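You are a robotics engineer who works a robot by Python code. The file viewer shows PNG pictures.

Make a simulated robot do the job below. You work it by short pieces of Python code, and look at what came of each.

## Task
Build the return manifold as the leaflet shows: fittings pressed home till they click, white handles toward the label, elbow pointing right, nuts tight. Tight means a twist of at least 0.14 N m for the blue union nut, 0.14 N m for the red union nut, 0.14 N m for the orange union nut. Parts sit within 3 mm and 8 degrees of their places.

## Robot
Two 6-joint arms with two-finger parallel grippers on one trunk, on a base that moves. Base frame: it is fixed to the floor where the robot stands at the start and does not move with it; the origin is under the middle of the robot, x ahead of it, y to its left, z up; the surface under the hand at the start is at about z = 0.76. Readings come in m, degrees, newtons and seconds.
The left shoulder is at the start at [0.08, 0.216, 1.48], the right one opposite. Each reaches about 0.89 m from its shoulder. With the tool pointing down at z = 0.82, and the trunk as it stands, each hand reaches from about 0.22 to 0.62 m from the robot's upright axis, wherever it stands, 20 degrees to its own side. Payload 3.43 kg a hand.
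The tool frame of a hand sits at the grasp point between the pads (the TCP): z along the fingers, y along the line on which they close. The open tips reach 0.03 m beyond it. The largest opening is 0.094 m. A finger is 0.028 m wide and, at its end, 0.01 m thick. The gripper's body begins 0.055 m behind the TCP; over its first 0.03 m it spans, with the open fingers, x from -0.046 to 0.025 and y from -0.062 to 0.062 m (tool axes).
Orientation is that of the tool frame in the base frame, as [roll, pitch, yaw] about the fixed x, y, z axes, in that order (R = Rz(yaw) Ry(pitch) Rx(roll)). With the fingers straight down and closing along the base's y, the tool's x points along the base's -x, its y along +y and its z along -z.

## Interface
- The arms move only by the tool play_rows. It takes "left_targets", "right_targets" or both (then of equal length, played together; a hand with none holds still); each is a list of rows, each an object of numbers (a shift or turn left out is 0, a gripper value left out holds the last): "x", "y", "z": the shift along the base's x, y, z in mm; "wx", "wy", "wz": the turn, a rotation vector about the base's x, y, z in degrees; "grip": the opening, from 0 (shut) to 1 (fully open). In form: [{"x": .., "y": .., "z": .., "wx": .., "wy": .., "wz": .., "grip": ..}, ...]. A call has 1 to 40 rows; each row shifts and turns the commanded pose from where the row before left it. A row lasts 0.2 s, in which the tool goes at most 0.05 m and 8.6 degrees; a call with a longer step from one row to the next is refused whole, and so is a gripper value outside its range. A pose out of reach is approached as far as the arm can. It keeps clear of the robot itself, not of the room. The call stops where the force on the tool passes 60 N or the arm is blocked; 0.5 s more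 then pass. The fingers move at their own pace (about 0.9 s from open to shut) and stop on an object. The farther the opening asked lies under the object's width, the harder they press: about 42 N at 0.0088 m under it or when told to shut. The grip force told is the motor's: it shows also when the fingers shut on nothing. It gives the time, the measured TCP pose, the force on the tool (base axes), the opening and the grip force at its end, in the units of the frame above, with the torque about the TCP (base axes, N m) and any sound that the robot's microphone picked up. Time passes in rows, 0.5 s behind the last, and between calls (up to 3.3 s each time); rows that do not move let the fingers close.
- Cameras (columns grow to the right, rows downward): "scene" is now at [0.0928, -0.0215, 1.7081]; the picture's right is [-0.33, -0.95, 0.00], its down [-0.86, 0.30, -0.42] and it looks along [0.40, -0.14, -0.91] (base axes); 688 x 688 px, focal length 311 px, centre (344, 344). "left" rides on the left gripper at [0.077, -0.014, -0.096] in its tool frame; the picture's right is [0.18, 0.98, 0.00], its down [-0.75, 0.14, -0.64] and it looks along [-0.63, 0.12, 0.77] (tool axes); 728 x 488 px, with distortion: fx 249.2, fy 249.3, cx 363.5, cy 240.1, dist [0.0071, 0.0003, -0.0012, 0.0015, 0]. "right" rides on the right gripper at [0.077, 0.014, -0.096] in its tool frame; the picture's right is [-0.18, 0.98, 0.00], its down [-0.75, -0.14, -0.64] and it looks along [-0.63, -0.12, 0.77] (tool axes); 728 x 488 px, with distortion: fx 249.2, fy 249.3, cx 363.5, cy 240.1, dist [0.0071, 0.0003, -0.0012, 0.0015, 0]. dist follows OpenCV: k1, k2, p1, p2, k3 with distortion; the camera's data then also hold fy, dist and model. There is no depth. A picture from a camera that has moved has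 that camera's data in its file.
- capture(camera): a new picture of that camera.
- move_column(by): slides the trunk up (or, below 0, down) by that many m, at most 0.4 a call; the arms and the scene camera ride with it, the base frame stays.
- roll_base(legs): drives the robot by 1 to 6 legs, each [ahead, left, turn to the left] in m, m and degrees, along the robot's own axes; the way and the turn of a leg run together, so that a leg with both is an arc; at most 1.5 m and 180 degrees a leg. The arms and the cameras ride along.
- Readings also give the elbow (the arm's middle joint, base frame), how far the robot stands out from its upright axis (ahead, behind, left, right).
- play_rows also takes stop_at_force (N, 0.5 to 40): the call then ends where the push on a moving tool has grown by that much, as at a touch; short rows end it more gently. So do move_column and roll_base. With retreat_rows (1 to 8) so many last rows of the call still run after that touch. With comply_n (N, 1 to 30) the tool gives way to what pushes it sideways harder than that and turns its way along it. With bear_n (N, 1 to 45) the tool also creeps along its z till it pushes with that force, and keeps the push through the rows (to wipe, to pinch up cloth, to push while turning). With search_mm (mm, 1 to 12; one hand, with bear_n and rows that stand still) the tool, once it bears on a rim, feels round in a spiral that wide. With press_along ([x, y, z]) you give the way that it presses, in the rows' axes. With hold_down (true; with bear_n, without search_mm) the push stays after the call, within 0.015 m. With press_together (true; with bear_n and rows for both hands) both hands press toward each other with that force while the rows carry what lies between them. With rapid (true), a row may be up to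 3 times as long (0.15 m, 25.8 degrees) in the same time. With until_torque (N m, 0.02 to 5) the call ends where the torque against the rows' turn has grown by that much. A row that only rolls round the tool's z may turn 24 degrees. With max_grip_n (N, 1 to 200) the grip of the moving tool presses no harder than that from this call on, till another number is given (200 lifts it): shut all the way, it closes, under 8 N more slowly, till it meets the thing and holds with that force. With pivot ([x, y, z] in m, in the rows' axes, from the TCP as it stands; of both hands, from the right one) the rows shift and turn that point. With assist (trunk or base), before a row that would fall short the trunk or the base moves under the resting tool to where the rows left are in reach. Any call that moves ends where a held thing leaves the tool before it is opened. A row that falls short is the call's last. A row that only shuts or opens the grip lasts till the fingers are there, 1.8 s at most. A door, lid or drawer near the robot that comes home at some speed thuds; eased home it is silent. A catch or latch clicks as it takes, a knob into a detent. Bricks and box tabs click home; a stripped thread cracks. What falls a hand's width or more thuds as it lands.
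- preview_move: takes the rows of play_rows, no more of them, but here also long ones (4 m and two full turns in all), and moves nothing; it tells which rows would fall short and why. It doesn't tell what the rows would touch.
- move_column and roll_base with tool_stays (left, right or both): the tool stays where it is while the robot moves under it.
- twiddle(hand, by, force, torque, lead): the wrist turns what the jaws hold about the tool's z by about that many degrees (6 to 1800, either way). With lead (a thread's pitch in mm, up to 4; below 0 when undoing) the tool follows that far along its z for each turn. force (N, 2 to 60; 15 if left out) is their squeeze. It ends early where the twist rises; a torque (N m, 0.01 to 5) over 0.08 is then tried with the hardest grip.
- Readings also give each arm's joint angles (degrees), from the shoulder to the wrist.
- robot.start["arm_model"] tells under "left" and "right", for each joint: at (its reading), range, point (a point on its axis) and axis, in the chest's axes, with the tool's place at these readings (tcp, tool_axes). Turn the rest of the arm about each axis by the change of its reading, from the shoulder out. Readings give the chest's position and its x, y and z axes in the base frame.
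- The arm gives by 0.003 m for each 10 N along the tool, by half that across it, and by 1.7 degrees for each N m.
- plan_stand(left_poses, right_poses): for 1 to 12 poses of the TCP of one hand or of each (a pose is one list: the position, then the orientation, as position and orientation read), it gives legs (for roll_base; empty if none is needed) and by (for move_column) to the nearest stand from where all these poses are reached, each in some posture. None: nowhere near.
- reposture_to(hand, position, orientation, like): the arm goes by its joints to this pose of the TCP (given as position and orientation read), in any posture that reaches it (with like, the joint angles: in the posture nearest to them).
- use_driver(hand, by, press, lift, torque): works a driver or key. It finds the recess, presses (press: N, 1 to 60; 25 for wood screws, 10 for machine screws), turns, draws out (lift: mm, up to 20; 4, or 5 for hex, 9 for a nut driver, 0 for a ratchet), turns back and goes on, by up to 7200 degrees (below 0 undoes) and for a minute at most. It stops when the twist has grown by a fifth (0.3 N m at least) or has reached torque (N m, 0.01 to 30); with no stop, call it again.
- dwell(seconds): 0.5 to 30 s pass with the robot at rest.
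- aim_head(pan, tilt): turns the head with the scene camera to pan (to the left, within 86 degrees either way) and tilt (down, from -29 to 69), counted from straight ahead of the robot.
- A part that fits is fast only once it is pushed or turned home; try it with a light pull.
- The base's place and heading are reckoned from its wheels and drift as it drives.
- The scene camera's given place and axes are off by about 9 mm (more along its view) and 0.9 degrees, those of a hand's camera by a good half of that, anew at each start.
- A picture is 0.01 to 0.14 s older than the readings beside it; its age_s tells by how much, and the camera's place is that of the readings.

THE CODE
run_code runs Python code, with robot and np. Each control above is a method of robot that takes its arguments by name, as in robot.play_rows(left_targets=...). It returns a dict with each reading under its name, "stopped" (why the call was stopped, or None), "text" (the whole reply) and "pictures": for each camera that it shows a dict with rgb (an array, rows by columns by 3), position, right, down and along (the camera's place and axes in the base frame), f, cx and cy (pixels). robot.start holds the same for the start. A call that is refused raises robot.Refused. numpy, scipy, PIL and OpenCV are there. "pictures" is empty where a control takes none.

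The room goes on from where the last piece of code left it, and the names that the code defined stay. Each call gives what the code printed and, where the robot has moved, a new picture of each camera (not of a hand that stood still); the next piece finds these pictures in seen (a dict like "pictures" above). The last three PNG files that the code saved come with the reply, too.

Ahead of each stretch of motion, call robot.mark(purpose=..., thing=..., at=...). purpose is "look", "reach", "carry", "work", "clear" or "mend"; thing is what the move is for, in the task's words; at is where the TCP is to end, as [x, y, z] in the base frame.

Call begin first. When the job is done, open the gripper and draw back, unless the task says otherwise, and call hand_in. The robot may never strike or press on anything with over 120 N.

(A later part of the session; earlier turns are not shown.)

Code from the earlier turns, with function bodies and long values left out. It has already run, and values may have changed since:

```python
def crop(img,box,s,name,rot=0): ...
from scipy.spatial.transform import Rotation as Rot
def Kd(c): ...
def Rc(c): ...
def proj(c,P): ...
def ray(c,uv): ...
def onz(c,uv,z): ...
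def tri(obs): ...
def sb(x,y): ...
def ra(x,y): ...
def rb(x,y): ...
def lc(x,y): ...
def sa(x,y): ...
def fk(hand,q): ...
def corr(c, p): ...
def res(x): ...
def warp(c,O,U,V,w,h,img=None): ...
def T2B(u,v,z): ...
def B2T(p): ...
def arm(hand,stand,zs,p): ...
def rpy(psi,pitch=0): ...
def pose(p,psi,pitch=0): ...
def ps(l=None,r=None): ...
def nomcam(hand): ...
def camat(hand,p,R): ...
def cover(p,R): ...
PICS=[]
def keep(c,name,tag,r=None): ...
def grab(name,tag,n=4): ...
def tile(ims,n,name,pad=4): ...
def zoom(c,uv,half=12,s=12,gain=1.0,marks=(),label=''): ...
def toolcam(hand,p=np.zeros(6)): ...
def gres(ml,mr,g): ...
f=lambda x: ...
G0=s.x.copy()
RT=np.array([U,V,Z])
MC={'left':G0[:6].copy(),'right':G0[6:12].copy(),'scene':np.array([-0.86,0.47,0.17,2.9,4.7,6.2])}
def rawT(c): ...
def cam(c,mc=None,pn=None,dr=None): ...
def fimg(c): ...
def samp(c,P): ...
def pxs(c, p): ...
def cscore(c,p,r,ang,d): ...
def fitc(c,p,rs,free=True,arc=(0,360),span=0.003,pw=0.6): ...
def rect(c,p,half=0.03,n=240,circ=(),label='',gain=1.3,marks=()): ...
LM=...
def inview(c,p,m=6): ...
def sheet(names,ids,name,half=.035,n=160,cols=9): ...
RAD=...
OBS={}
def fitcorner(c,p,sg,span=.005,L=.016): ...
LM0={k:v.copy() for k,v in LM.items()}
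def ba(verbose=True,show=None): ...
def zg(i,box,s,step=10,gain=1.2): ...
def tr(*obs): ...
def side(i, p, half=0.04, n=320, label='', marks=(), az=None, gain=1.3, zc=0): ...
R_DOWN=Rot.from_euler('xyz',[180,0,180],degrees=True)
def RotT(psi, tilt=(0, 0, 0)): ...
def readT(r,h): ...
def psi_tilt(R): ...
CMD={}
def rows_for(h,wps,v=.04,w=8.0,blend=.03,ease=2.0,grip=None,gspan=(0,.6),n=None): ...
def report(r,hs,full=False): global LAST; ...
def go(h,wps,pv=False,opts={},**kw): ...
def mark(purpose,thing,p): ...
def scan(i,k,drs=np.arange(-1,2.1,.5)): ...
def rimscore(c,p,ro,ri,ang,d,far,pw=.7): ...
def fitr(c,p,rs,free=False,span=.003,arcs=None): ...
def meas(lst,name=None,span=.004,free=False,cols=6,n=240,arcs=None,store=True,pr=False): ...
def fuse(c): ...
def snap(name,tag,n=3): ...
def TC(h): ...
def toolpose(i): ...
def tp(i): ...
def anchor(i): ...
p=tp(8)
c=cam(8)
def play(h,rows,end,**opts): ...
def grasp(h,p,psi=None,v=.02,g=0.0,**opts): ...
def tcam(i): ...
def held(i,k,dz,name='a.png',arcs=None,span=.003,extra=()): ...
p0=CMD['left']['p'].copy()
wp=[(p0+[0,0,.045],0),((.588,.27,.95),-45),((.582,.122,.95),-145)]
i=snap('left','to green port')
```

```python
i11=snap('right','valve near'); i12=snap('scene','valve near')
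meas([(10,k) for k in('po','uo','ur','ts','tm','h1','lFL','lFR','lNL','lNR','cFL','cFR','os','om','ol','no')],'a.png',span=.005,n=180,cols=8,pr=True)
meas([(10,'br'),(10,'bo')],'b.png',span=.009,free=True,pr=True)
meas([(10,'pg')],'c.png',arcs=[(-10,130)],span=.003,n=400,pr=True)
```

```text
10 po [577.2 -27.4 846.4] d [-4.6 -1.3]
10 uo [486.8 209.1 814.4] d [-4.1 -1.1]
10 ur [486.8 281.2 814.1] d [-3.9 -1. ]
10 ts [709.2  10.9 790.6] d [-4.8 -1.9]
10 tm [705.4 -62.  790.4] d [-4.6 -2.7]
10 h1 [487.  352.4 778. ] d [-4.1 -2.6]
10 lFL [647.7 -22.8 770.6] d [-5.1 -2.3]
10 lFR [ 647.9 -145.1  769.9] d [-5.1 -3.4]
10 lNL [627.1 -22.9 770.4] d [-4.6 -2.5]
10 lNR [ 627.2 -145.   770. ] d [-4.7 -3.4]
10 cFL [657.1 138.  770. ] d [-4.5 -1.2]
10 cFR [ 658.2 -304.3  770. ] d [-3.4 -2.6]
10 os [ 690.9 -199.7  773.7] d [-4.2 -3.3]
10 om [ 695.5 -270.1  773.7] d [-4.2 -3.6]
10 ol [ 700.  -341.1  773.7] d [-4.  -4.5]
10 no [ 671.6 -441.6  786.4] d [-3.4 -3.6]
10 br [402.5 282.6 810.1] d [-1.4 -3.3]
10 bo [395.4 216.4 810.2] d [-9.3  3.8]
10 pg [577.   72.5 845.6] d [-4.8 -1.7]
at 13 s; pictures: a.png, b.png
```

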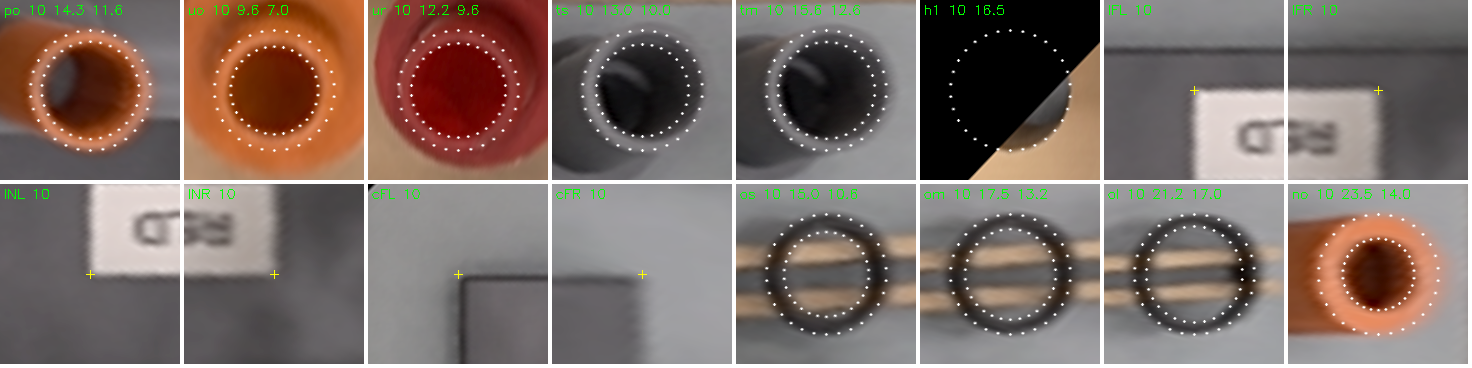

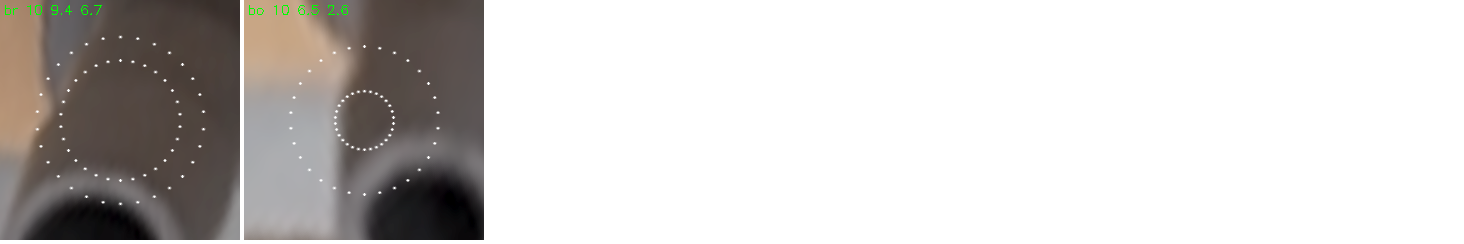

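```python
for k in('h1','br','bo'): del OBS[10,k]
OBS[10,'cFL']['sg']=.7; OBS[10,'cFR']['sg']=.7
ba(); [tp(i) for i in(6,8,10)]
for c in PICS: 
    if 'pn' in c: print(c['id'],c['name'],c['pn'].round(2))
for k,uv in(('br',(101,152)),('bo',(183,198))):
    P,e=tri([(cam(0),OBS[0,k]['uv']),(cam(10),uv)]); print(k,P,e); LM[k]=P; LM0[k]=P.copy()
meas([(10,'br'),(10,'bo')],'b.png',span=.003,free=True,pr=True)
meas([(10,'pg')],'c.png',arcs=[(-10,130)],span=.002,n=400,pr=True)
```

```text
chi2 72 / 289 drift [ 1.92  1.82 -0.2 ]
left [-0.32  0.17 -0.16  4.14  6.26 -6.07] [0.09 0.07 0.04 0.18 0.49 0.77]
right [-0.02 -0.16 -0.1  -3.19 -0.41 -2.66] [0.1  0.07 0.04 0.18 0.5  0.76]
scene [-0.95  0.22  0.16  7.04  1.32 -2.27] [0.21 0.18 0.09 3.16 3.47 1.78]
bb [ 380.1 -391.9  822.2] [0.9 2.2 2.6] | bo [403.6 213.1 810.2] [3.7 2.8 9.9]
br [402.8 286.5 810.1] [3.7 3.6 9.9] | cFL [659.4 139.2 771.8] [0.5 0.6 1. ]
cFR [ 659.5 -301.1  771.6] [0.8 0.9 1.1] | cNL [498.9 138.3 771.5] [0.6 0.7 1.1]
cNR [ 499.9 -301.4  771.5] [0.7 0.8 1.1] | h1 [489.2 354.8 779.7] [0.7 0.7 1.2]
h2 [399.8 355.1 779.7] [1.5 1.5 1.2] | lFL [650.2 -20.5 772.4] [0.5 0.5 1. ]
lFR [ 650.4 -141.6  771.9] [0.6 0.6 1. ] | lNL [629.4 -20.5 772.2] [0.5 0.5 1. ]
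lNR [ 629.7 -141.5  771.9] [0.6 0.6 1. ] | nb [ 450.  -376.4  787.5] [1.  2.6 3.6]
no [ 673.7 -438.2  786.7] [0.9 1.3 1.4] | nr [ 388.5 -470.6  786.8] [0.9 2.5 2.5]
ol [ 701.9 -335.9  775.4] [0.8 0.9 1.1] | om [ 697.5 -266.   775.4] [0.7 0.8 1.1]
os [ 692.9 -196.   775.4] [0.7 0.7 1.1] | pb [ 580.  -241.3  847.9] [0.6 0.7 2. ]
pg [579.8  74.2 847.3] [0.4 0.4 0.9] | po [579.9 -25.7 847.5] [0.5 0.5 0.9]
pr [ 580.  -131.1  848. ] [0.5 0.6 1.1] | tl [ 587.8 -348.4  794.7] [0.9 1.1 1.9]
tm [707.5 -59.4 792.4] [0.6 0.5 1. ] | ts [711.4  12.8 792.3] [0.5 0.5 1. ]
ub [ 471.2 -478.6  816.6] [0.8 1.5 1.4] | uo [489.3 210.4 815.7] [0.5 0.5 1. ]
ur [489.1 282.5 815.2] [0.7 0.7 1.3] | vb [689.  354.9 842. ] [0.6 0.7 1.1]
vg [588.8 334.5 827.2] [0.9 0.5 2.2] | vo [689.3 210.6 830. ] [0.5 0.4 1. ]
vr [689.  282.9 834.8] [0.6 0.6 1.1] | yFR [719.1 180.5 779.7] [0.6 0.6 1.2]

bad []
6 to green tool [601.4 321.1 941.3] psi -0.08 tilt [-0.06 -0.12] -cmd [-0.2 -0.3 -0. ] -read [-0.5 -0.2 -0.3]
8 over green tool [590.6 336.9 866.6] psi -0.01 tilt [ 0.01 -0.13] -cmd [-0.2 -0.2 -0.1] -read [-0.4  0.1 -0.2]
10 to green port tool [582.  121.2 951. ] psi -145.16 tilt [0.06 0.09] -cmd [-0.  -0.8  1. ] -read [ 1.2  0.2 -0.3]
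0 scene [ 0.    0.   -0.01  0.09 -0.02 -0.08]
1 right [-0.   -0.01  0.    0.2   0.34 -0.76]
2 left [-0.02  0.01 -0.   -0.2  -0.02  0.4 ]
3 left [ 0.02 -0.   -0.01 -0.08 -0.19 -0.08]
4 right [-0.02  0.03  0.03 -0.02 -0.13 -0.1 ]
5 scene [-0.    0.   -0.   -0.01  0.    0.16]
6 left [ 0.03 -0.02  0.04 -0.07 -0.51 -0.09]
7 scene [-0.01 -0.01  0.02  0.01  0.03 -0.11]
8 left [ 0.01  0.01  0.    0.17 -0.43 -0.09]
10 left [ 0.05  0.01 -0.03  0.73 -0.83 -0.36]
br [0.3989 0.2828 0.8213] [[-0.0, -0.0], [0.1, 0.0]]
bo [0.4005 0.2105 0.819 ] [[0.1, -0.0], [-0.4, -0.1]]
10 br [399.9 282.2 821.3] d [ 1.  -0.5]
10 bo [397.7 210.7 819. ] d [-2.8  0.2]
10 pg [579.6  74.1 847.3] d [-0.2 -0.1]
at 13 s; pictures: b.png
```

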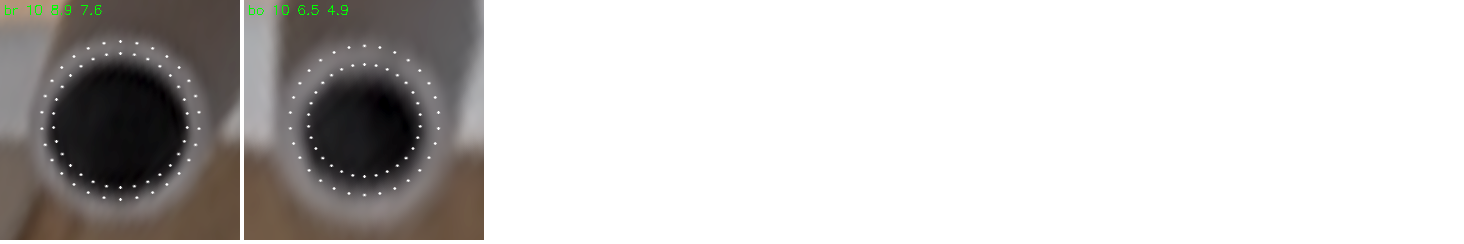

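```python
RAD['br']=np.array([.0093,.0072]); RAD['bo']=np.array([.0068,.0048]); meas([(10,'br'),(10,'bo')],None,span=.003)
OBS[10,'pg']['sg']=.4
meas([(9,'cFL')],None); del OBS[9,'cFL']
ba(False); print(G0[12:].reshape(-1,3).round(1)); pg=tp(9); off=LM['vg']-pg; print(off*1000)
q=held(10,'vg',off[2]); q9=held(9,'vg',off[2],'b.png')
anchor(10)
go('left',[((LM['pg'][0]+q[0],LM['pg'][1]+q[1]+.008,.940),-176),((LM['pg'][0]+q[0],LM['pg'][1]+q[1],.932),-180)],v=.025,blend=.01)
i=snap('left','over green port'); tp(i)
```

```text
[[ 23.8  39.  -62.6]
 [ 23.8  21.4 -62.6]
 [ 13.4  47.3  30.7]
 [-13.3  47.3  30.8]
 [ 23.6  46.4 -54.3]
 [ 23.6  46.3 -72.8]]
9 green gripped tool [591.3 334.3 843.6] psi -0.03 tilt [ 0.05 -0.01] -cmd [ 0.5 -0.6  1.2] -read [ 0. -0.  0.]
[ -2.4359   0.1605 -16.3964]
held vg [ -1.45  -0.32 -16.4 ]
held vg [ -1.71  -0.13 -16.4 ]
left t=14.6 pos [578.4  73.2 932.5] err [ 0.  -0.6  0.5] psi 179.9 tilt [ 0. -0.] F [-0.1  0.6 -1. ] M [-0.048 -0.018  0.01 ] open 23.6 gf 42.8 q [-19.2, 1.8, 0.0, 98.2, 0.0, -100.1, -160.7]
  chest z 1.4793 stopped: None ["left joints allow a turn about the tool's z of: [10.0, -330.0]"]
13 over green port tool [578.4  74.  932.7] psi 179.93 tilt [-0.02  0.06] -cmd [0.1 0.2 0.7] -read [ 0. -0. -0.]
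at 15 s; pictures: scene, left, a.png, b.png
```

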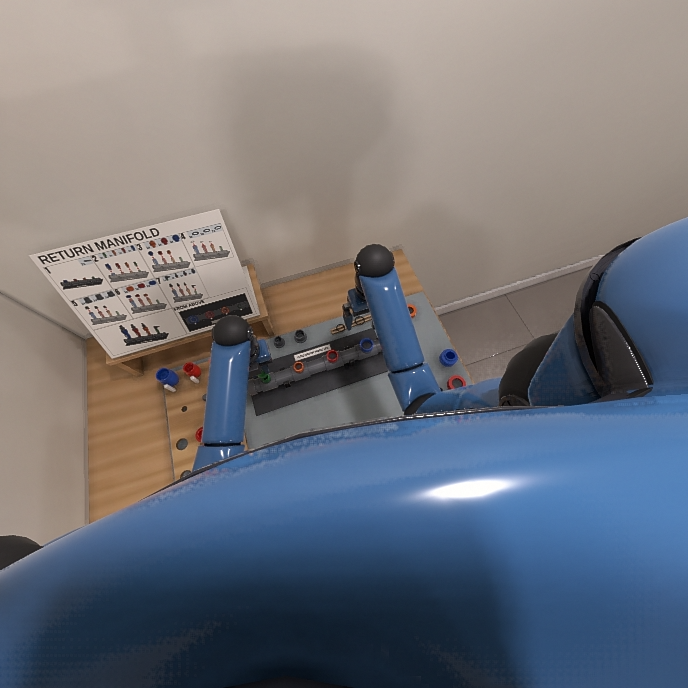

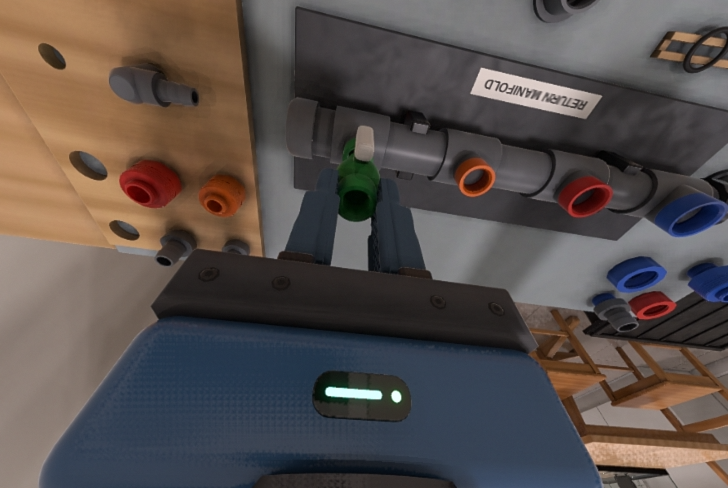

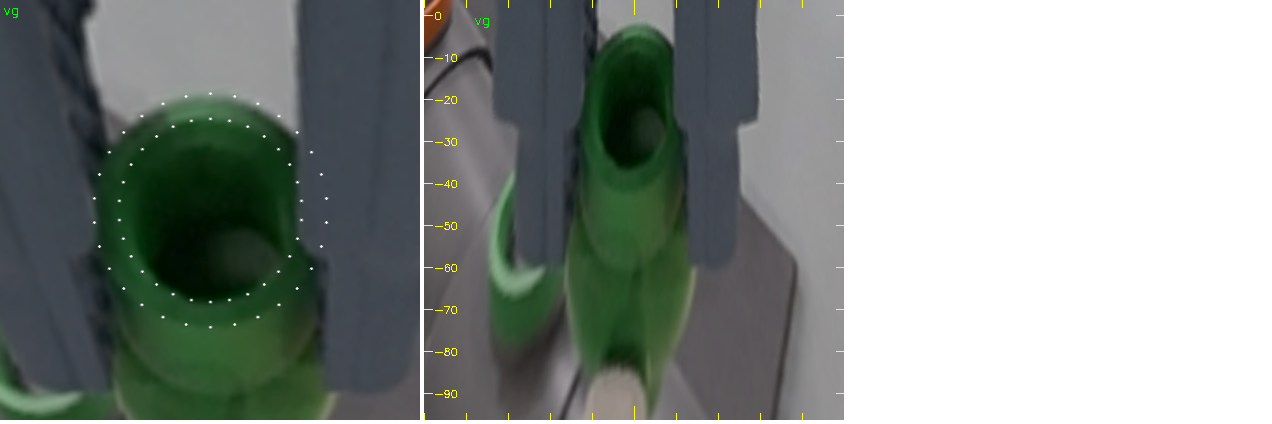

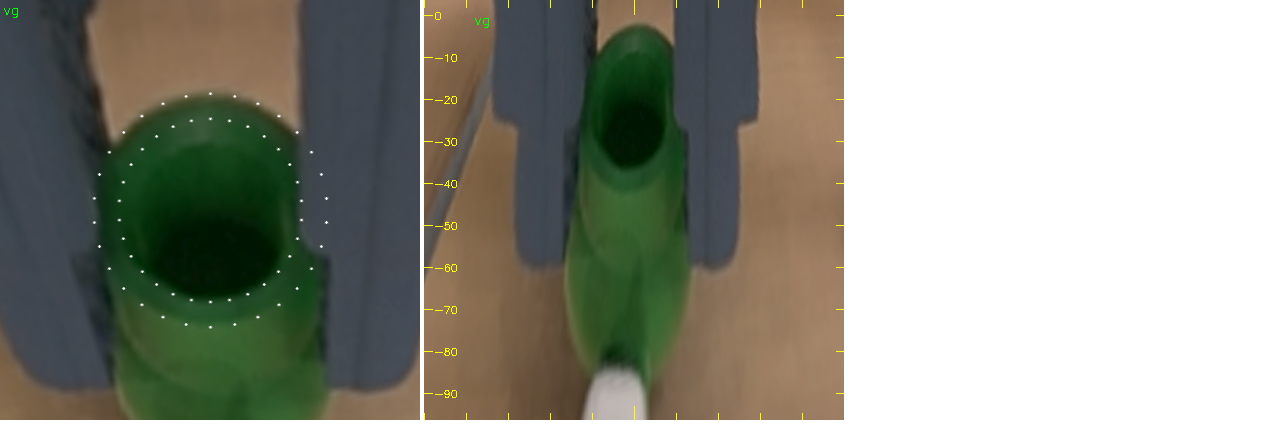

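```python
meas([(13,k) for k in('po','pr','pb','uo','ur','lFL','lFR','lNL','lNR','cFL','cNR','h1','h2','br','nb','nr','bb')],'a.png',span=.003,n=160,cols=9,pr=True)
i14=snap('right','valve over'); i15=snap('scene','valve over')
tile([side(i14,LM['pg'],.04,420,'right',zc=.015),side(i15,LM['pg'],.04,420,'scene',zc=.015),zg(13,(325,115,395,185),6)],3,'b.png')
```

```text
13 po [577.7 -26.6 847.5] d [-2.2 -0.9]
13 pr [ 577.8 -131.9  848. ] d [-2.2 -0.8]
13 pb [ 577.9 -242.6  847.9] d [-2.1 -1.3]
13 uo [487.9 210.6 815.6] d [-1.5  0.2]
13 ur [487.7 283.1 815.2] d [-1.4  0.6]
13 lFL [648.3 -21.5 772.4] d [-1.9 -1. ]
13 lFR [ 648.4 -142.9  771.9] d [-2.  -1.3]
13 lNL [628.  -21.6 772.2] d [-1.4 -1.1]
13 lNR [ 627.9 -143.   771.9] d [-1.8 -1.6]
13 cFL [658.1 138.5 771.8] d [-1.3 -0.7]
13 cNR [ 498.2 -302.4  771.5] d [-1.7 -1. ]
13 h1 [488.6 353.6 779.7] d [-0.6 -1.2]
13 h2 [399.3 353.4 779.7] d [-0.4 -1.6]
13 br [397.3 283.4 820.6] d [-1.6  1.2]
13 nb [ 447.3 -377.9  787.5] d [-2.7 -1.6]
13 nr [ 384.6 -473.   786.8] d [-4.  -2.5]
13 bb [ 376.8 -393.1  822.3] d [-3.4 -1.2]
at 15 s; pictures: a.png, b.png
```

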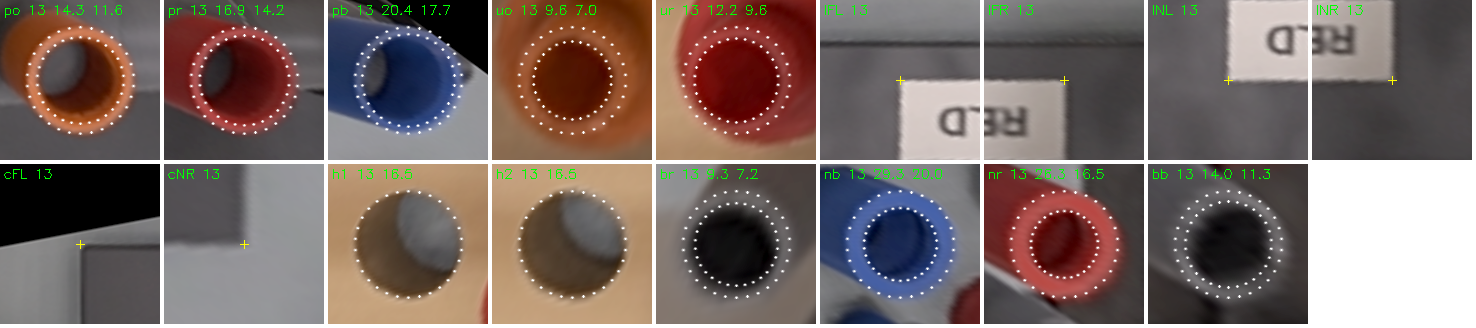

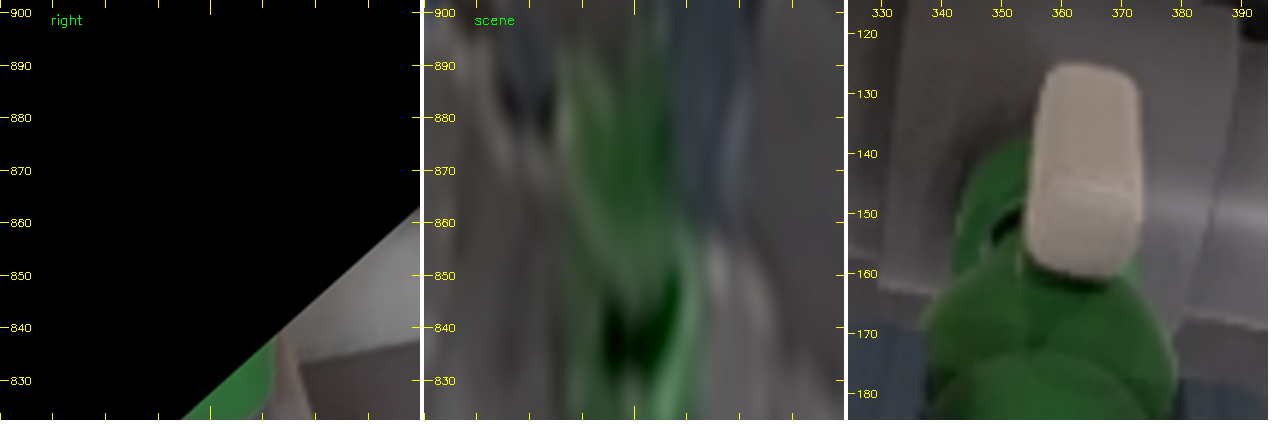

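```python
import copy
sav=(copy.deepcopy(MC),copy.deepcopy(LM),G0.copy())
OBS[13,'cFL']['sg']=.5
ba(show=['pg','po','pr','pb','vg','vo','h1']); [tp(i) for i in(6,8,10,13)]
gres_full=gres
def gres(ml,mr,g): 
    r=gres_full(ml,mr,g); r[-5]*=.05; r[-3]*=.2; r[-4]*=.2; r[-7]*=.5; return r
ba(show=['pg','po','pr','pb','vg','vo','h1']); [tp(i) for i in(6,8,10,13)]; print(G0[12:].reshape(-1,3).round(1))
for c in PICS: 
    if 'pn' in c: print(c['id'],c['name'],c['pn'].round(2))
```

```text
chi2 88 / 327 drift [ 1.68  2.09 -0.22]
left [-0.37  0.14 -0.17  4.23  6.12 -6.73] [0.07 0.06 0.04 0.16 0.47 0.7 ]
right [-0.06 -0.18 -0.09 -3.22 -0.56 -3.3 ] [0.08 0.06 0.04 0.18 0.47 0.69]
scene [-0.95  0.27  0.19  6.4   1.46 -2.94] [0.2  0.17 0.08 2.89 3.27 1.68]
pg [579.3  74.1 847.9] [0.4 0.4 0.9] | po [579.3 -25.9 848.1] [0.4 0.4 0.9]
pr [ 579.4 -131.1  848.3] [0.4 0.5 0.9] | pb [ 579.5 -241.5  848.1] [0.4 0.6 0.9]
vg [588.5 334.4 827.6] [0.8 0.5 2.1] | vo [688.9 210.5 830.6] [0.4 0.4 0.9]
h1 [489.  354.6 779.6] [0.5 0.6 1. ]

bad []
6 to green tool [601.4 321.  941.3] psi -0.08 tilt [-0.05 -0.12] -cmd [-0.2 -0.3 -0.1] -read [-0.5 -0.2 -0.4]
8 over green tool [590.6 336.8 866.6] psi -0.01 tilt [ 0.01 -0.13] -cmd [-0.2 -0.2 -0.1] -read [-0.4  0.1 -0.2]
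10 to green port tool [581.6 121.1 951.3] psi -145.21 tilt [0.06 0.1 ] -cmd [-0.4 -0.1  0.3] -read [0.8 0.1 0. ]
13 over green port tool [579.2  74.2 932.3] psi 180.00 tilt [0.02 0.05] -cmd [0.8 0.4 0.3] -read [ 0.8  0.2 -0.4]
chi2 72 / 327 drift [ 2.09  2.2  -0.21]
left [-0.43  0.12 -0.18  4.52  3.39 -4.85] [0.07 0.06 0.04 0.2  0.94 1.09]
right [-0.08 -0.18 -0.09 -3.49 -3.16 -1.47] [0.08 0.06 0.04 0.21 0.94 1.08]
scene [-0.98  0.29  0.19  6.23  2.52 -0.67] [0.2  0.17 0.08 2.9  3.29 2.01]
pg [579.1  74.1 844.7] [0.4 0.4 1.4] | po [579.2 -26.  845. ] [0.4 0.4 1.4]
pr [ 579.3 -131.2  845.1] [0.4 0.5 1.4] | pb [ 579.3 -241.6  845. ] [0.5 0.6 1.4]
vg [588.4 334.6 823.8] [0.8 0.5 2.4] | vo [688.7 210.6 827.5] [0.4 0.4 1.4]
h1 [488.9 354.7 776.6] [0.5 0.6 1.5]

bad [(2, 'cFL', [-0.9, -0.2])]
6 to green tool [601.7 321.1 941.3] psi -0.07 tilt [-0.05 -0.13] -cmd [ 0.1 -0.3 -0. ] -read [-0.2 -0.2 -0.3]
8 over green tool [590.9 336.9 866.7] psi -0.01 tilt [ 0.01 -0.14] -cmd [ 0.1 -0.1  0. ] -read [-0.2  0.1 -0.1]
10 to green port tool [581.  120.9 951.4] psi -145.22 tilt [0.05 0.13] -cmd [-1.  -0.3  0.5] -read [ 0.2 -0.1  0.1]
13 over green port tool [578.5  74.3 932.3] psi 179.99 tilt [0.01 0.07] -cmd [0.1 0.5 0.3] -read [ 0.   0.3 -0.4]
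[[ 25.5  38.7 -60.3]
 [ 25.5  21.3 -60.3]
 [ 15.1  47.   32.5]
 [-11.4  47.   32.6]
 [ 25.4  46.  -52. ]
 [ 25.4  46.  -70.3]]
0 scene [-0.    0.   -0.02  0.06  0.01  0.07]
1 right [-0.   -0.    0.    0.18  0.43 -0.84]
2 left [-0.01  0.   -0.   -0.17 -0.06  0.4 ]
3 left [ 0.01  0.   -0.01 -0.04 -0.13 -0.05]
4 right [-0.03  0.01  0.03 -0.01  0.15  0.03]
5 scene [-0.    0.01 -0.   -0.   -0.    0.1 ]
6 left [ 0.02 -0.01  0.04 -0.12 -0.29  0.11]
7 scene [-0.01 -0.    0.02  0.03  0.02 -0.17]
8 left [ 0.01  0.01  0.    0.17 -0.18 -0.03]
10 left [ 0.02 -0.04  0.    0.34  0.1  -0.12]
13 left [ 0.    0.01 -0.06 -0.27 -0.3   0.21]
at 15 s; pictures: none, as the robot has not moved
```

```python
pg9=tp(9); off=LM['vg']-pg9; print(off*1000)
for dz in(-.0185,-.0198,-.021):
    c=tcam(13); q,rs,s_=fitr(c,[-.002,0,dz],RAD['vg'],False,.002); print(dz,(q*1000).round(2))
c=cam(13); p,R=toolpose(13)
q,rs,s_=fitr(c,LM['pg'],RAD['pg'],False,.002,[(5,75)]); print('port arc',(q*1000).round(1))
tile([rect(c,LM['pg'],.025,420,[(LM['pg'],r) for r in RAD['pg']]),rect(tcam(13),[-.0025,0,-.0198],.02,420,[(np.array([-.0025,0,0]),r) for r in RAD['vg']])],2,'a.png')
```

```text
9 green gripped tool [591.3 334.3 843.6] psi -0.03 tilt [ 0.05 -0.01] -cmd [ 0.5 -0.6  1.2] -read [ 0. -0.  0.]
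[ -2.844    0.2963 -19.8013]
-0.0185 [ -3.24  -0.17 -18.5 ]
-0.0198 [ -2.25  -0.16 -19.8 ]
-0.021 [ -1.45  -0.06 -21.  ]
port arc [579.1  72.7 844.7]
at 15 s; pictures: a.png
```

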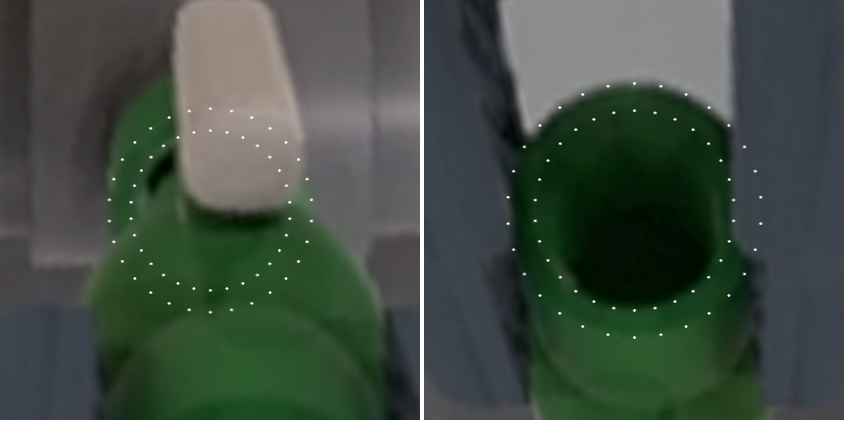

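```python
anchor(13)
def resync(h,r,z_only=True):
    p,R=readT(r,h); F=RT@r[h+'_force']
    if z_only: CMD[h]['p'][2]=p[2]
    else: CMD[h]['p']=p.copy()
tgt=np.array([.5767,.07395,0])
mark('work','green valve',tgt+[0,0,.911])
r=go('left',[(tgt+[0,0,.927],-180),(tgt+[0,0,.908],-180)],v=.005,blend=.002,ease=1,opts=dict(stop_at_force=6))
print(r['text'][-400:])
```

```text
left t=16.1 pos [576.8  73.8 909.6] err [ 0.1 -0.1  1.6] psi -179.8 tilt [ 0.3 -0.1] F [0.7 3.2 3.7] M [ 0.192 -0.061  0.   ] open 23.6 gf 41.8 q [-19.7, 1.4, 0.0, 94.6, -0.3, -96.1, -160.1]
  chest z 1.4794 stopped: None ["left joints allow a turn about the tool's z of: [10.0, -330.0]"]
0.1]
right_elbow: [0.2473, -0.2786, 1.1227]
left joints allow a turn about the tool's z of: [10.0, -330.0]
trunk travel left (down, up): [-0.811, 0.029]
robot x, y, heading: [0.1491, -0.045, -9.2]
stands out: [0.529, 0.366, 0.352, 0.359]
chest position: [0.1473, -0.0425, 1.4794]
chest axes: [[0.9874, -0.1581, 0.0001], [0.1581, 0.9874, -0.0003], [-0.0001, 0.0003, 1.0]]
head pan, tilt: [-19.0, 65.1]
at 16 s; pictures: scene, left
```

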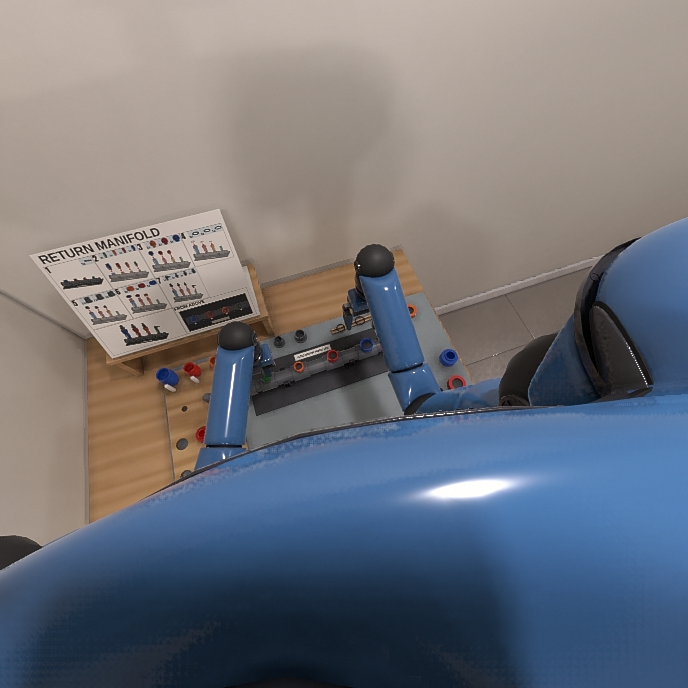

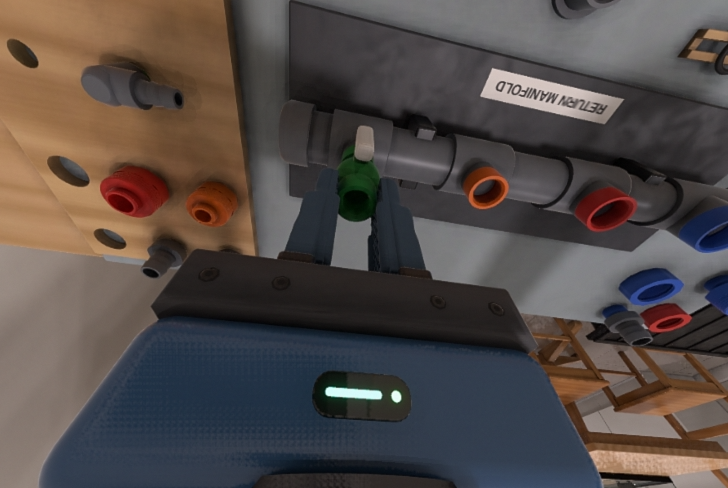

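```python
tgt=np.array([.5768,.0746,0])
r=go('left',[(tgt+[0,0,.906],-180),(tgt+[0,0,.897],-180)],v=.002,blend=.001,ease=1,opts=dict(stop_at_force=28))
print([k for k in r if not k.startswith(('left_','right_'))])
```

```text
left t=17.8 pos [577.1  73.1 907.4] err [ 0.3 -1.5 10.4] psi -179.9 tilt [ 0.3 -0.1] F [-3.4  2.6 29. ] M [0.158 0.278 0.05 ] open 23.6 gf 42.3 q [-19.3, 1.8, 0.0, 93.7, -0.2, -95.7, -160.5]
  chest z 1.4804 stopped: None ["left joints allow a turn about the tool's z of: [10.0, -330.0]", 'heard: snap']
['stopped', 'text', 'clock', "left joints allow a turn about the tool's z of", 'trunk travel left (down, up)', 'robot x, y, heading', 'stands out', 'chest position', 'chest axes', 'head pan, tilt', 'heard', 'pictures']
at 18 s; pictures: scene
```

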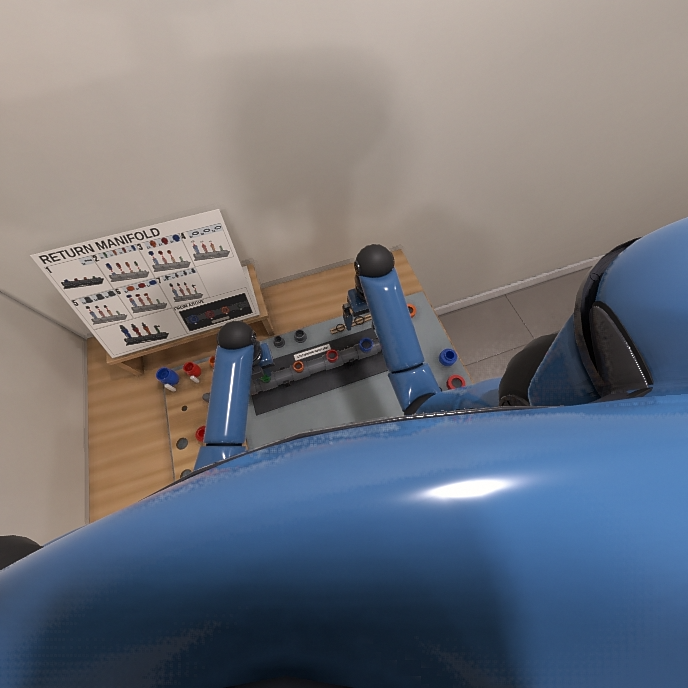

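```python
rows,end,Q=rows_for('left',[(tgt+[0,0,.9098],-180)],v=.008,ease=1)
r=play('left',rows+[{},{}],end)
i=snap('left','green pulled'); q=held(i,'vg',-.0198)
```

```text
left t=18.8 pos [577.2  73.2 907.4] err [ 0.4 -1.4 -2.4] psi -179.9 tilt [ 0.2 -0.1] F [ 0.4  0.2 -2.5] M [ 0.087 -0.037  0.05 ] open 23.6 gf 41.6 q [-19.5, 1.4, 0.0, 94.6, -0.2, -96.0, -160.3]
  chest z 1.4794 stopped: None ["left joints allow a turn about the tool's z of: [10.0, -330.0]"]
held vg [ -2.26  -0.12 -19.8 ]
at 19 s; pictures: scene, right, a.png
```

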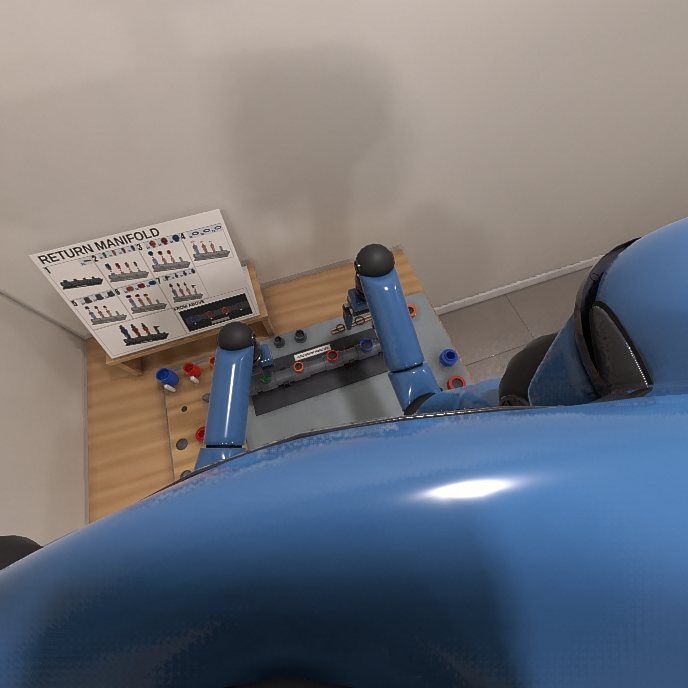

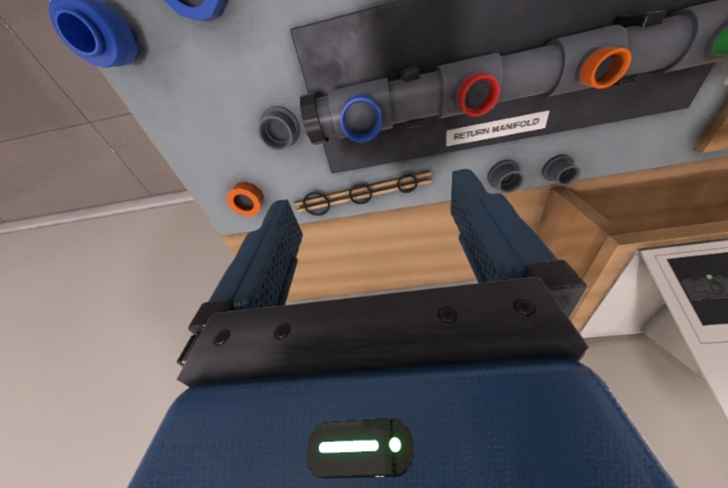

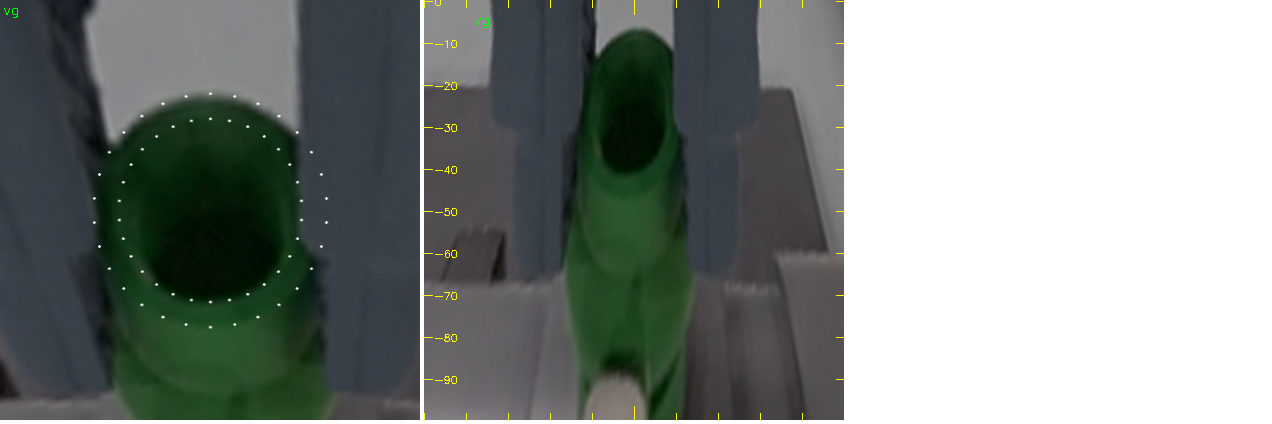

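```python
def boxpts(lo,hi,st=.006):
    ax=[np.linspace(a,b,max(2,int(np.ceil((b-a)/st))+1)) for a,b in zip(lo,hi)]; G=np.stack(np.meshgrid(*ax,indexing='ij'),-1)
    m=np.zeros(G.shape[:3],bool); m[[0,-1]]=1; m[:,[0,-1]]=1; m[:,:,[0,-1]]=1; return G[m]
def handpts(h,op,load=None):
    P=[]
    for s in(1,-1):
        P+=[boxpts((-.0152,op/2,-.0325),(.0115,op/2+.011,-.012),.004)*[1,s,1],boxpts((-.02,op/2,-.012),(.017,op/2+.02,.055))*[1,s,1]]
    P+=[boxpts((-.026,-.062,.052),(.046,.062,.13),.01),boxpts((-.105,-.045,.075),(-.03,.045,.135),.01),boxpts((-.045,-.045,.13),(.045,.045,.25),.02)]
    if load: # radius, top, bottom (hand frame)
        a=np.radians(np.arange(0,360,20)); P+=[np.c_[load[0]*np.cos(a),load[0]*np.sin(a),0*a+z] for z in np.linspace(load[1],load[2],8)]
    return np.vstack(P)
def sdbox(P,lo,hi): q=np.maximum(np.array(lo)-P,P-np.array(hi)); return np.linalg.norm(np.maximum(q,0),axis=1)+np.minimum(q.max(1),0)
def sdcyl(P,c,r,z0,z1): q=np.c_[np.hypot(P[:,0]-c[0],P[:,1]-c[1])-r,np.maximum(z0-P[:,2],P[:,2]-z1)]; return np.linalg.norm(np.maximum(q,0),axis=1)+np.minimum(q.max(1),0)
BODY={'vo':.017,'vr':.02,'vb':.024,'uo':.0195,'ur':.022,'ub':.0255,'ts':.017,'tm':.02,'tl':.024,'no':.0238,'nr':.0266,'nb':.0298,'bb':.022,'br':.016,'bo':.014,'el':.013}
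TOWER={'pg':(.015,.888),'po':(.0143,.845),'pr':(.017,.845),'pb':(.0204,.845)}
LM['el']=np.array([.589,.2545,.814])
LEAF=Rot.from_euler('y',-np.arctan2(.155,.265)).as_matrix()
def env(P,skip=()):
    D={'table':P[:,2]-.763,'tray':sdbox(P,(.37,.18,.7),(.72,.385,.7766)),'ledge':sdbox(P,(.745,.014,.875),(.92,.49,.893)),'legs':sdbox(P,(.748,.02,.7),(.92,.47,.88)),
       'leaflet':sdbox((P-[.751,0,.899])@LEAF.T,(0,.033,-.005),(.01,.447,.30)),'pipe':sdbox(P,(.552,-.312,.7),(.607,.142,.826))}
    for k,r in BODY.items(): D[k]=sdcyl(P,LM[k],r,.7,LM[k][2])
    if 'el' in BODY: D['el']=np.minimum(D['el'],sdbox(P,(.578,.213,.79),(.6,.255,.814)))
    for k,(r,z) in TOWER.items(): D[k]=sdcyl(P,LM[k],r,.7,z)
    return {k:v.min() for k,v in D.items() if k not in skip}
def check(h,Q,op,load=None,skip=(),lim=.025):
    H=handpts(h,op,load); best={}; o='right' if h=='left' else 'left'; oc=CMD[o]; Ro=(RotT(oc['psi'],oc['tilt'])*R_DOWN.inv())
    Qi=np.vstack([Q,(Q[1:]+Q[:-1])/2]) if len(Q)>1 else Q
    for n,q in enumerate(Qi):
        P=(RotT(q[3],[q[4],q[5],0])*R_DOWN.inv()).apply(H)+q[:3]; d=env(P,skip)
        d['other hand']=sdbox(Ro.inv().apply(P-oc['p']),(-.105,-.07,-.033),(.046,.07,.25)).min()
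        for k,v in d.items():
            if v<best.get(k,(9,))[0]: best[k]=(v,n if n<len(Q) else n-len(Q)+.5)
    print('clear:',', '.join('%s %.0f@%s'%(k,v*1000,n) for k,(v,n) in sorted(best.items(),key=lambda x:x[1][0]) if v<lim))
def plan(h,wps,op,load=None,skip=(),**kw):
    rows,end,Q=rows_for(h,wps,**kw); print(len(rows),'rows:',robot.preview_move(**{h+'_targets':rows})['text']); check(h,Q,op,load,skip); return rows,end
CMD['left']['p'][2]=.9085
p0=CMD['left']['p'].copy()
wp=[(p0+[0,0,.035],-180),((.62,.15,.945),-75),(LM['vo']+[-.004,0,.075],-5),(LM['vo']+[0,0,.045],0)]
rows,end=plan('left',wp,.05,blend=[.012,.05,.02])
```

```text
26 rows: every row is in reach
clear: pg 10@0, vo 15@26, vr 18@26
at 19 s; pictures: scene
```

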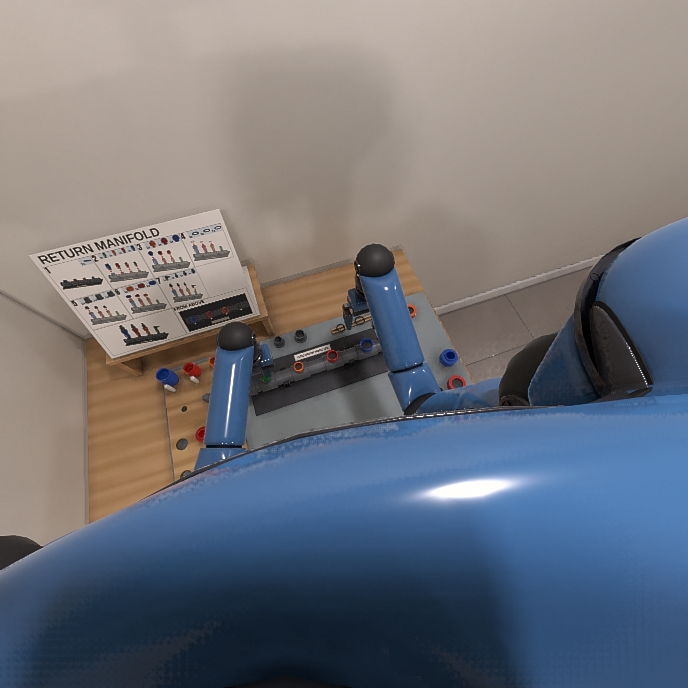

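```python
def release(h,g,thing,up):
    mark('clear',thing,up); r=robot.play_rows(**{h+'_targets':[{'grip':g}]}); CMD[h]['g']=g; report(r,[h]); return r
release('left',.53,'green valve',p0+[0,0,.03])
mark('reach','orange valve',LM['vo']+[0,0,.019]); end['g']=.53
play('left',rows,end)
i=snap('left','over orange'); tp(i)
meas([(i,k) for k in('vo','vr','vb','ts','tm','yFR','cFL') if inview(cam(i),LM[k])],'a.png',span=.004,n=240,cols=6,pr=True)
```

```text
left t=19.8 pos [576.9  74.1 909.5] err [ 0.1 -0.5  1. ] psi -179.9 tilt [ 0.2 -0.1] F [0.5 0.6 1. ] M [-0.021  0.007 -0.02 ] open 50.0 gf 0.0 q [-19.4, 1.3, 0.0, 94.7, -0.2, -96.1, -160.4]
  chest z 1.4796 stopped: None ["left joints allow a turn about the tool's z of: [10.0, -330.0]"]
left t=25.5 pos [688.7 210.2 873.9] err [-0.  -0.4  1.4] psi 0.0 tilt [-0.1  0.1] F [-0.7 -0.2  0.2] M [-0.011  0.008 -0.05 ] open 50.0 gf 0.1 q [2.1, 17.5, 0.0, 67.2, 0.1, -84.8, -2.0]
  chest z 1.4796 stopped: None ["left joints allow a turn about the tool's z of: [170.0, -170.0]"]
17 over orange tool [689.4 210.6 874.5] psi 0.00 tilt [-0.13 -0.01] -cmd [0.7 0.  2. ] -read [ 0.  0. -0.]
17 vo [688.8 210.2 827.5] d [ 0.1 -0.3]
17 vr [689.2 282.9 832.4] d [0.8 0.2]
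17 vb [688.9 354.9 839.7] d [0.5 0.2]
17 ts [711.2  11.3 789.7] d [ 0.2 -1.3]
17 yFR [718.6 177.3 776.6] d [-0.1 -3.4]
17 cFL [658.5 139.5 769.2] d [-0.4  0.5]
at 26 s; pictures: scene, left, a.png
```

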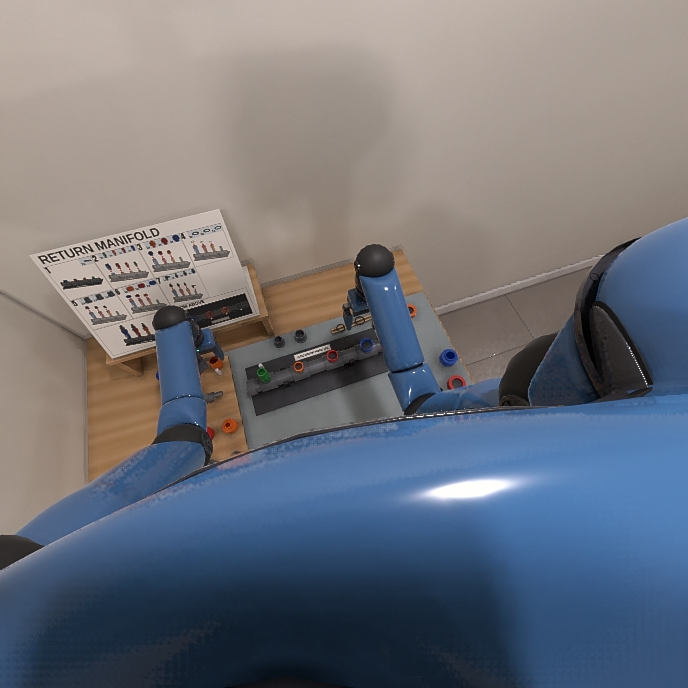

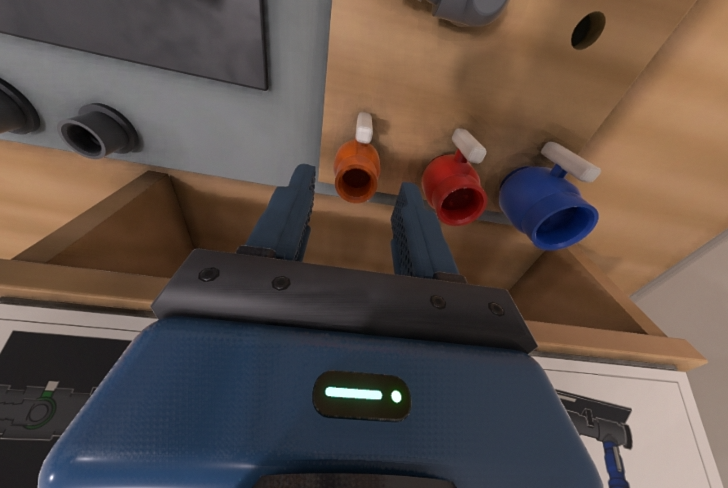

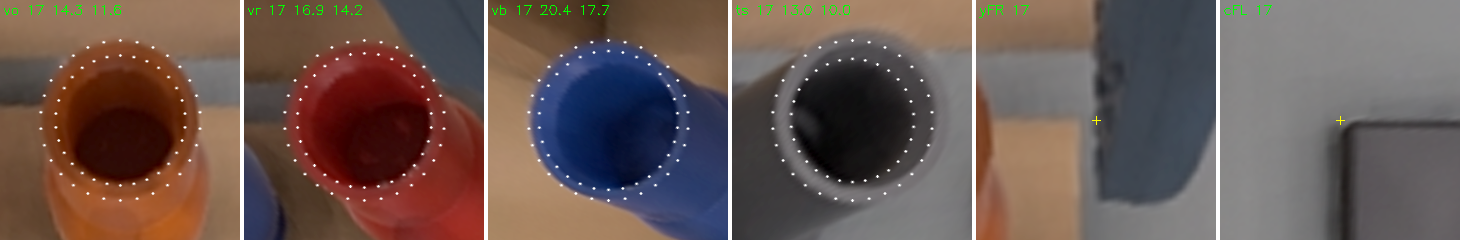

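```python
for k in('ts','yFR'): del OBS[17,k]
OBS[17,'cFL']['sg']=.6
ba(show=['vo','vr','vb','po']); p=tp(17); print((LM['vo']-p)*1000); anchor(17)
tile([rect(cam(17),LM[k]+[-d,0,-.02],.02,300,label=k,marks=[LM[k]+[-d,0,-.02]]) for k,d in(('vo',.023),('vr',.026),('vb',.031))],3,'a.png')
rows,end=plan('left',[(LM['vo']+[0,0,.019],0)],.05,v=.02,ease=1.5)
```

```text
chi2 76 / 335 drift [ 2.12  2.28 -0.23]
left [-0.43  0.12 -0.18  4.53  3.37 -4.84] [0.07 0.06 0.04 0.19 0.94 1.08]
right [-0.08 -0.17 -0.09 -3.52 -3.18 -1.46] [0.08 0.06 0.04 0.21 0.93 1.08]
scene [-0.99  0.31  0.2   6.    2.4  -0.67] [0.2  0.17 0.08 2.88 3.29 1.97]
vo [688.7 210.5 827.5] [0.4 0.3 1.4]
vr [688.6 282.7 832.8] [0.5 0.5 1.5] | vb [688.4 354.6 839.9] [0.5 0.6 1.5]
po [579.2 -25.9 845. ] [0.4 0.4 1.4]

bad []
17 over orange tool [689.4 210.7 874.3] psi 0.04 tilt [-0.15 -0.01] -cmd [0.7 0.2 1.8] -read [-0.1  0.2 -0.1]
[ -0.6602  -0.276  -46.8021]
3 rows: every row is in reach
clear: vr 7@3, vo 8@1.5, ledge 12@3, leaflet 14@3, legs 23@3
at 26 s; pictures: scene, a.png
```

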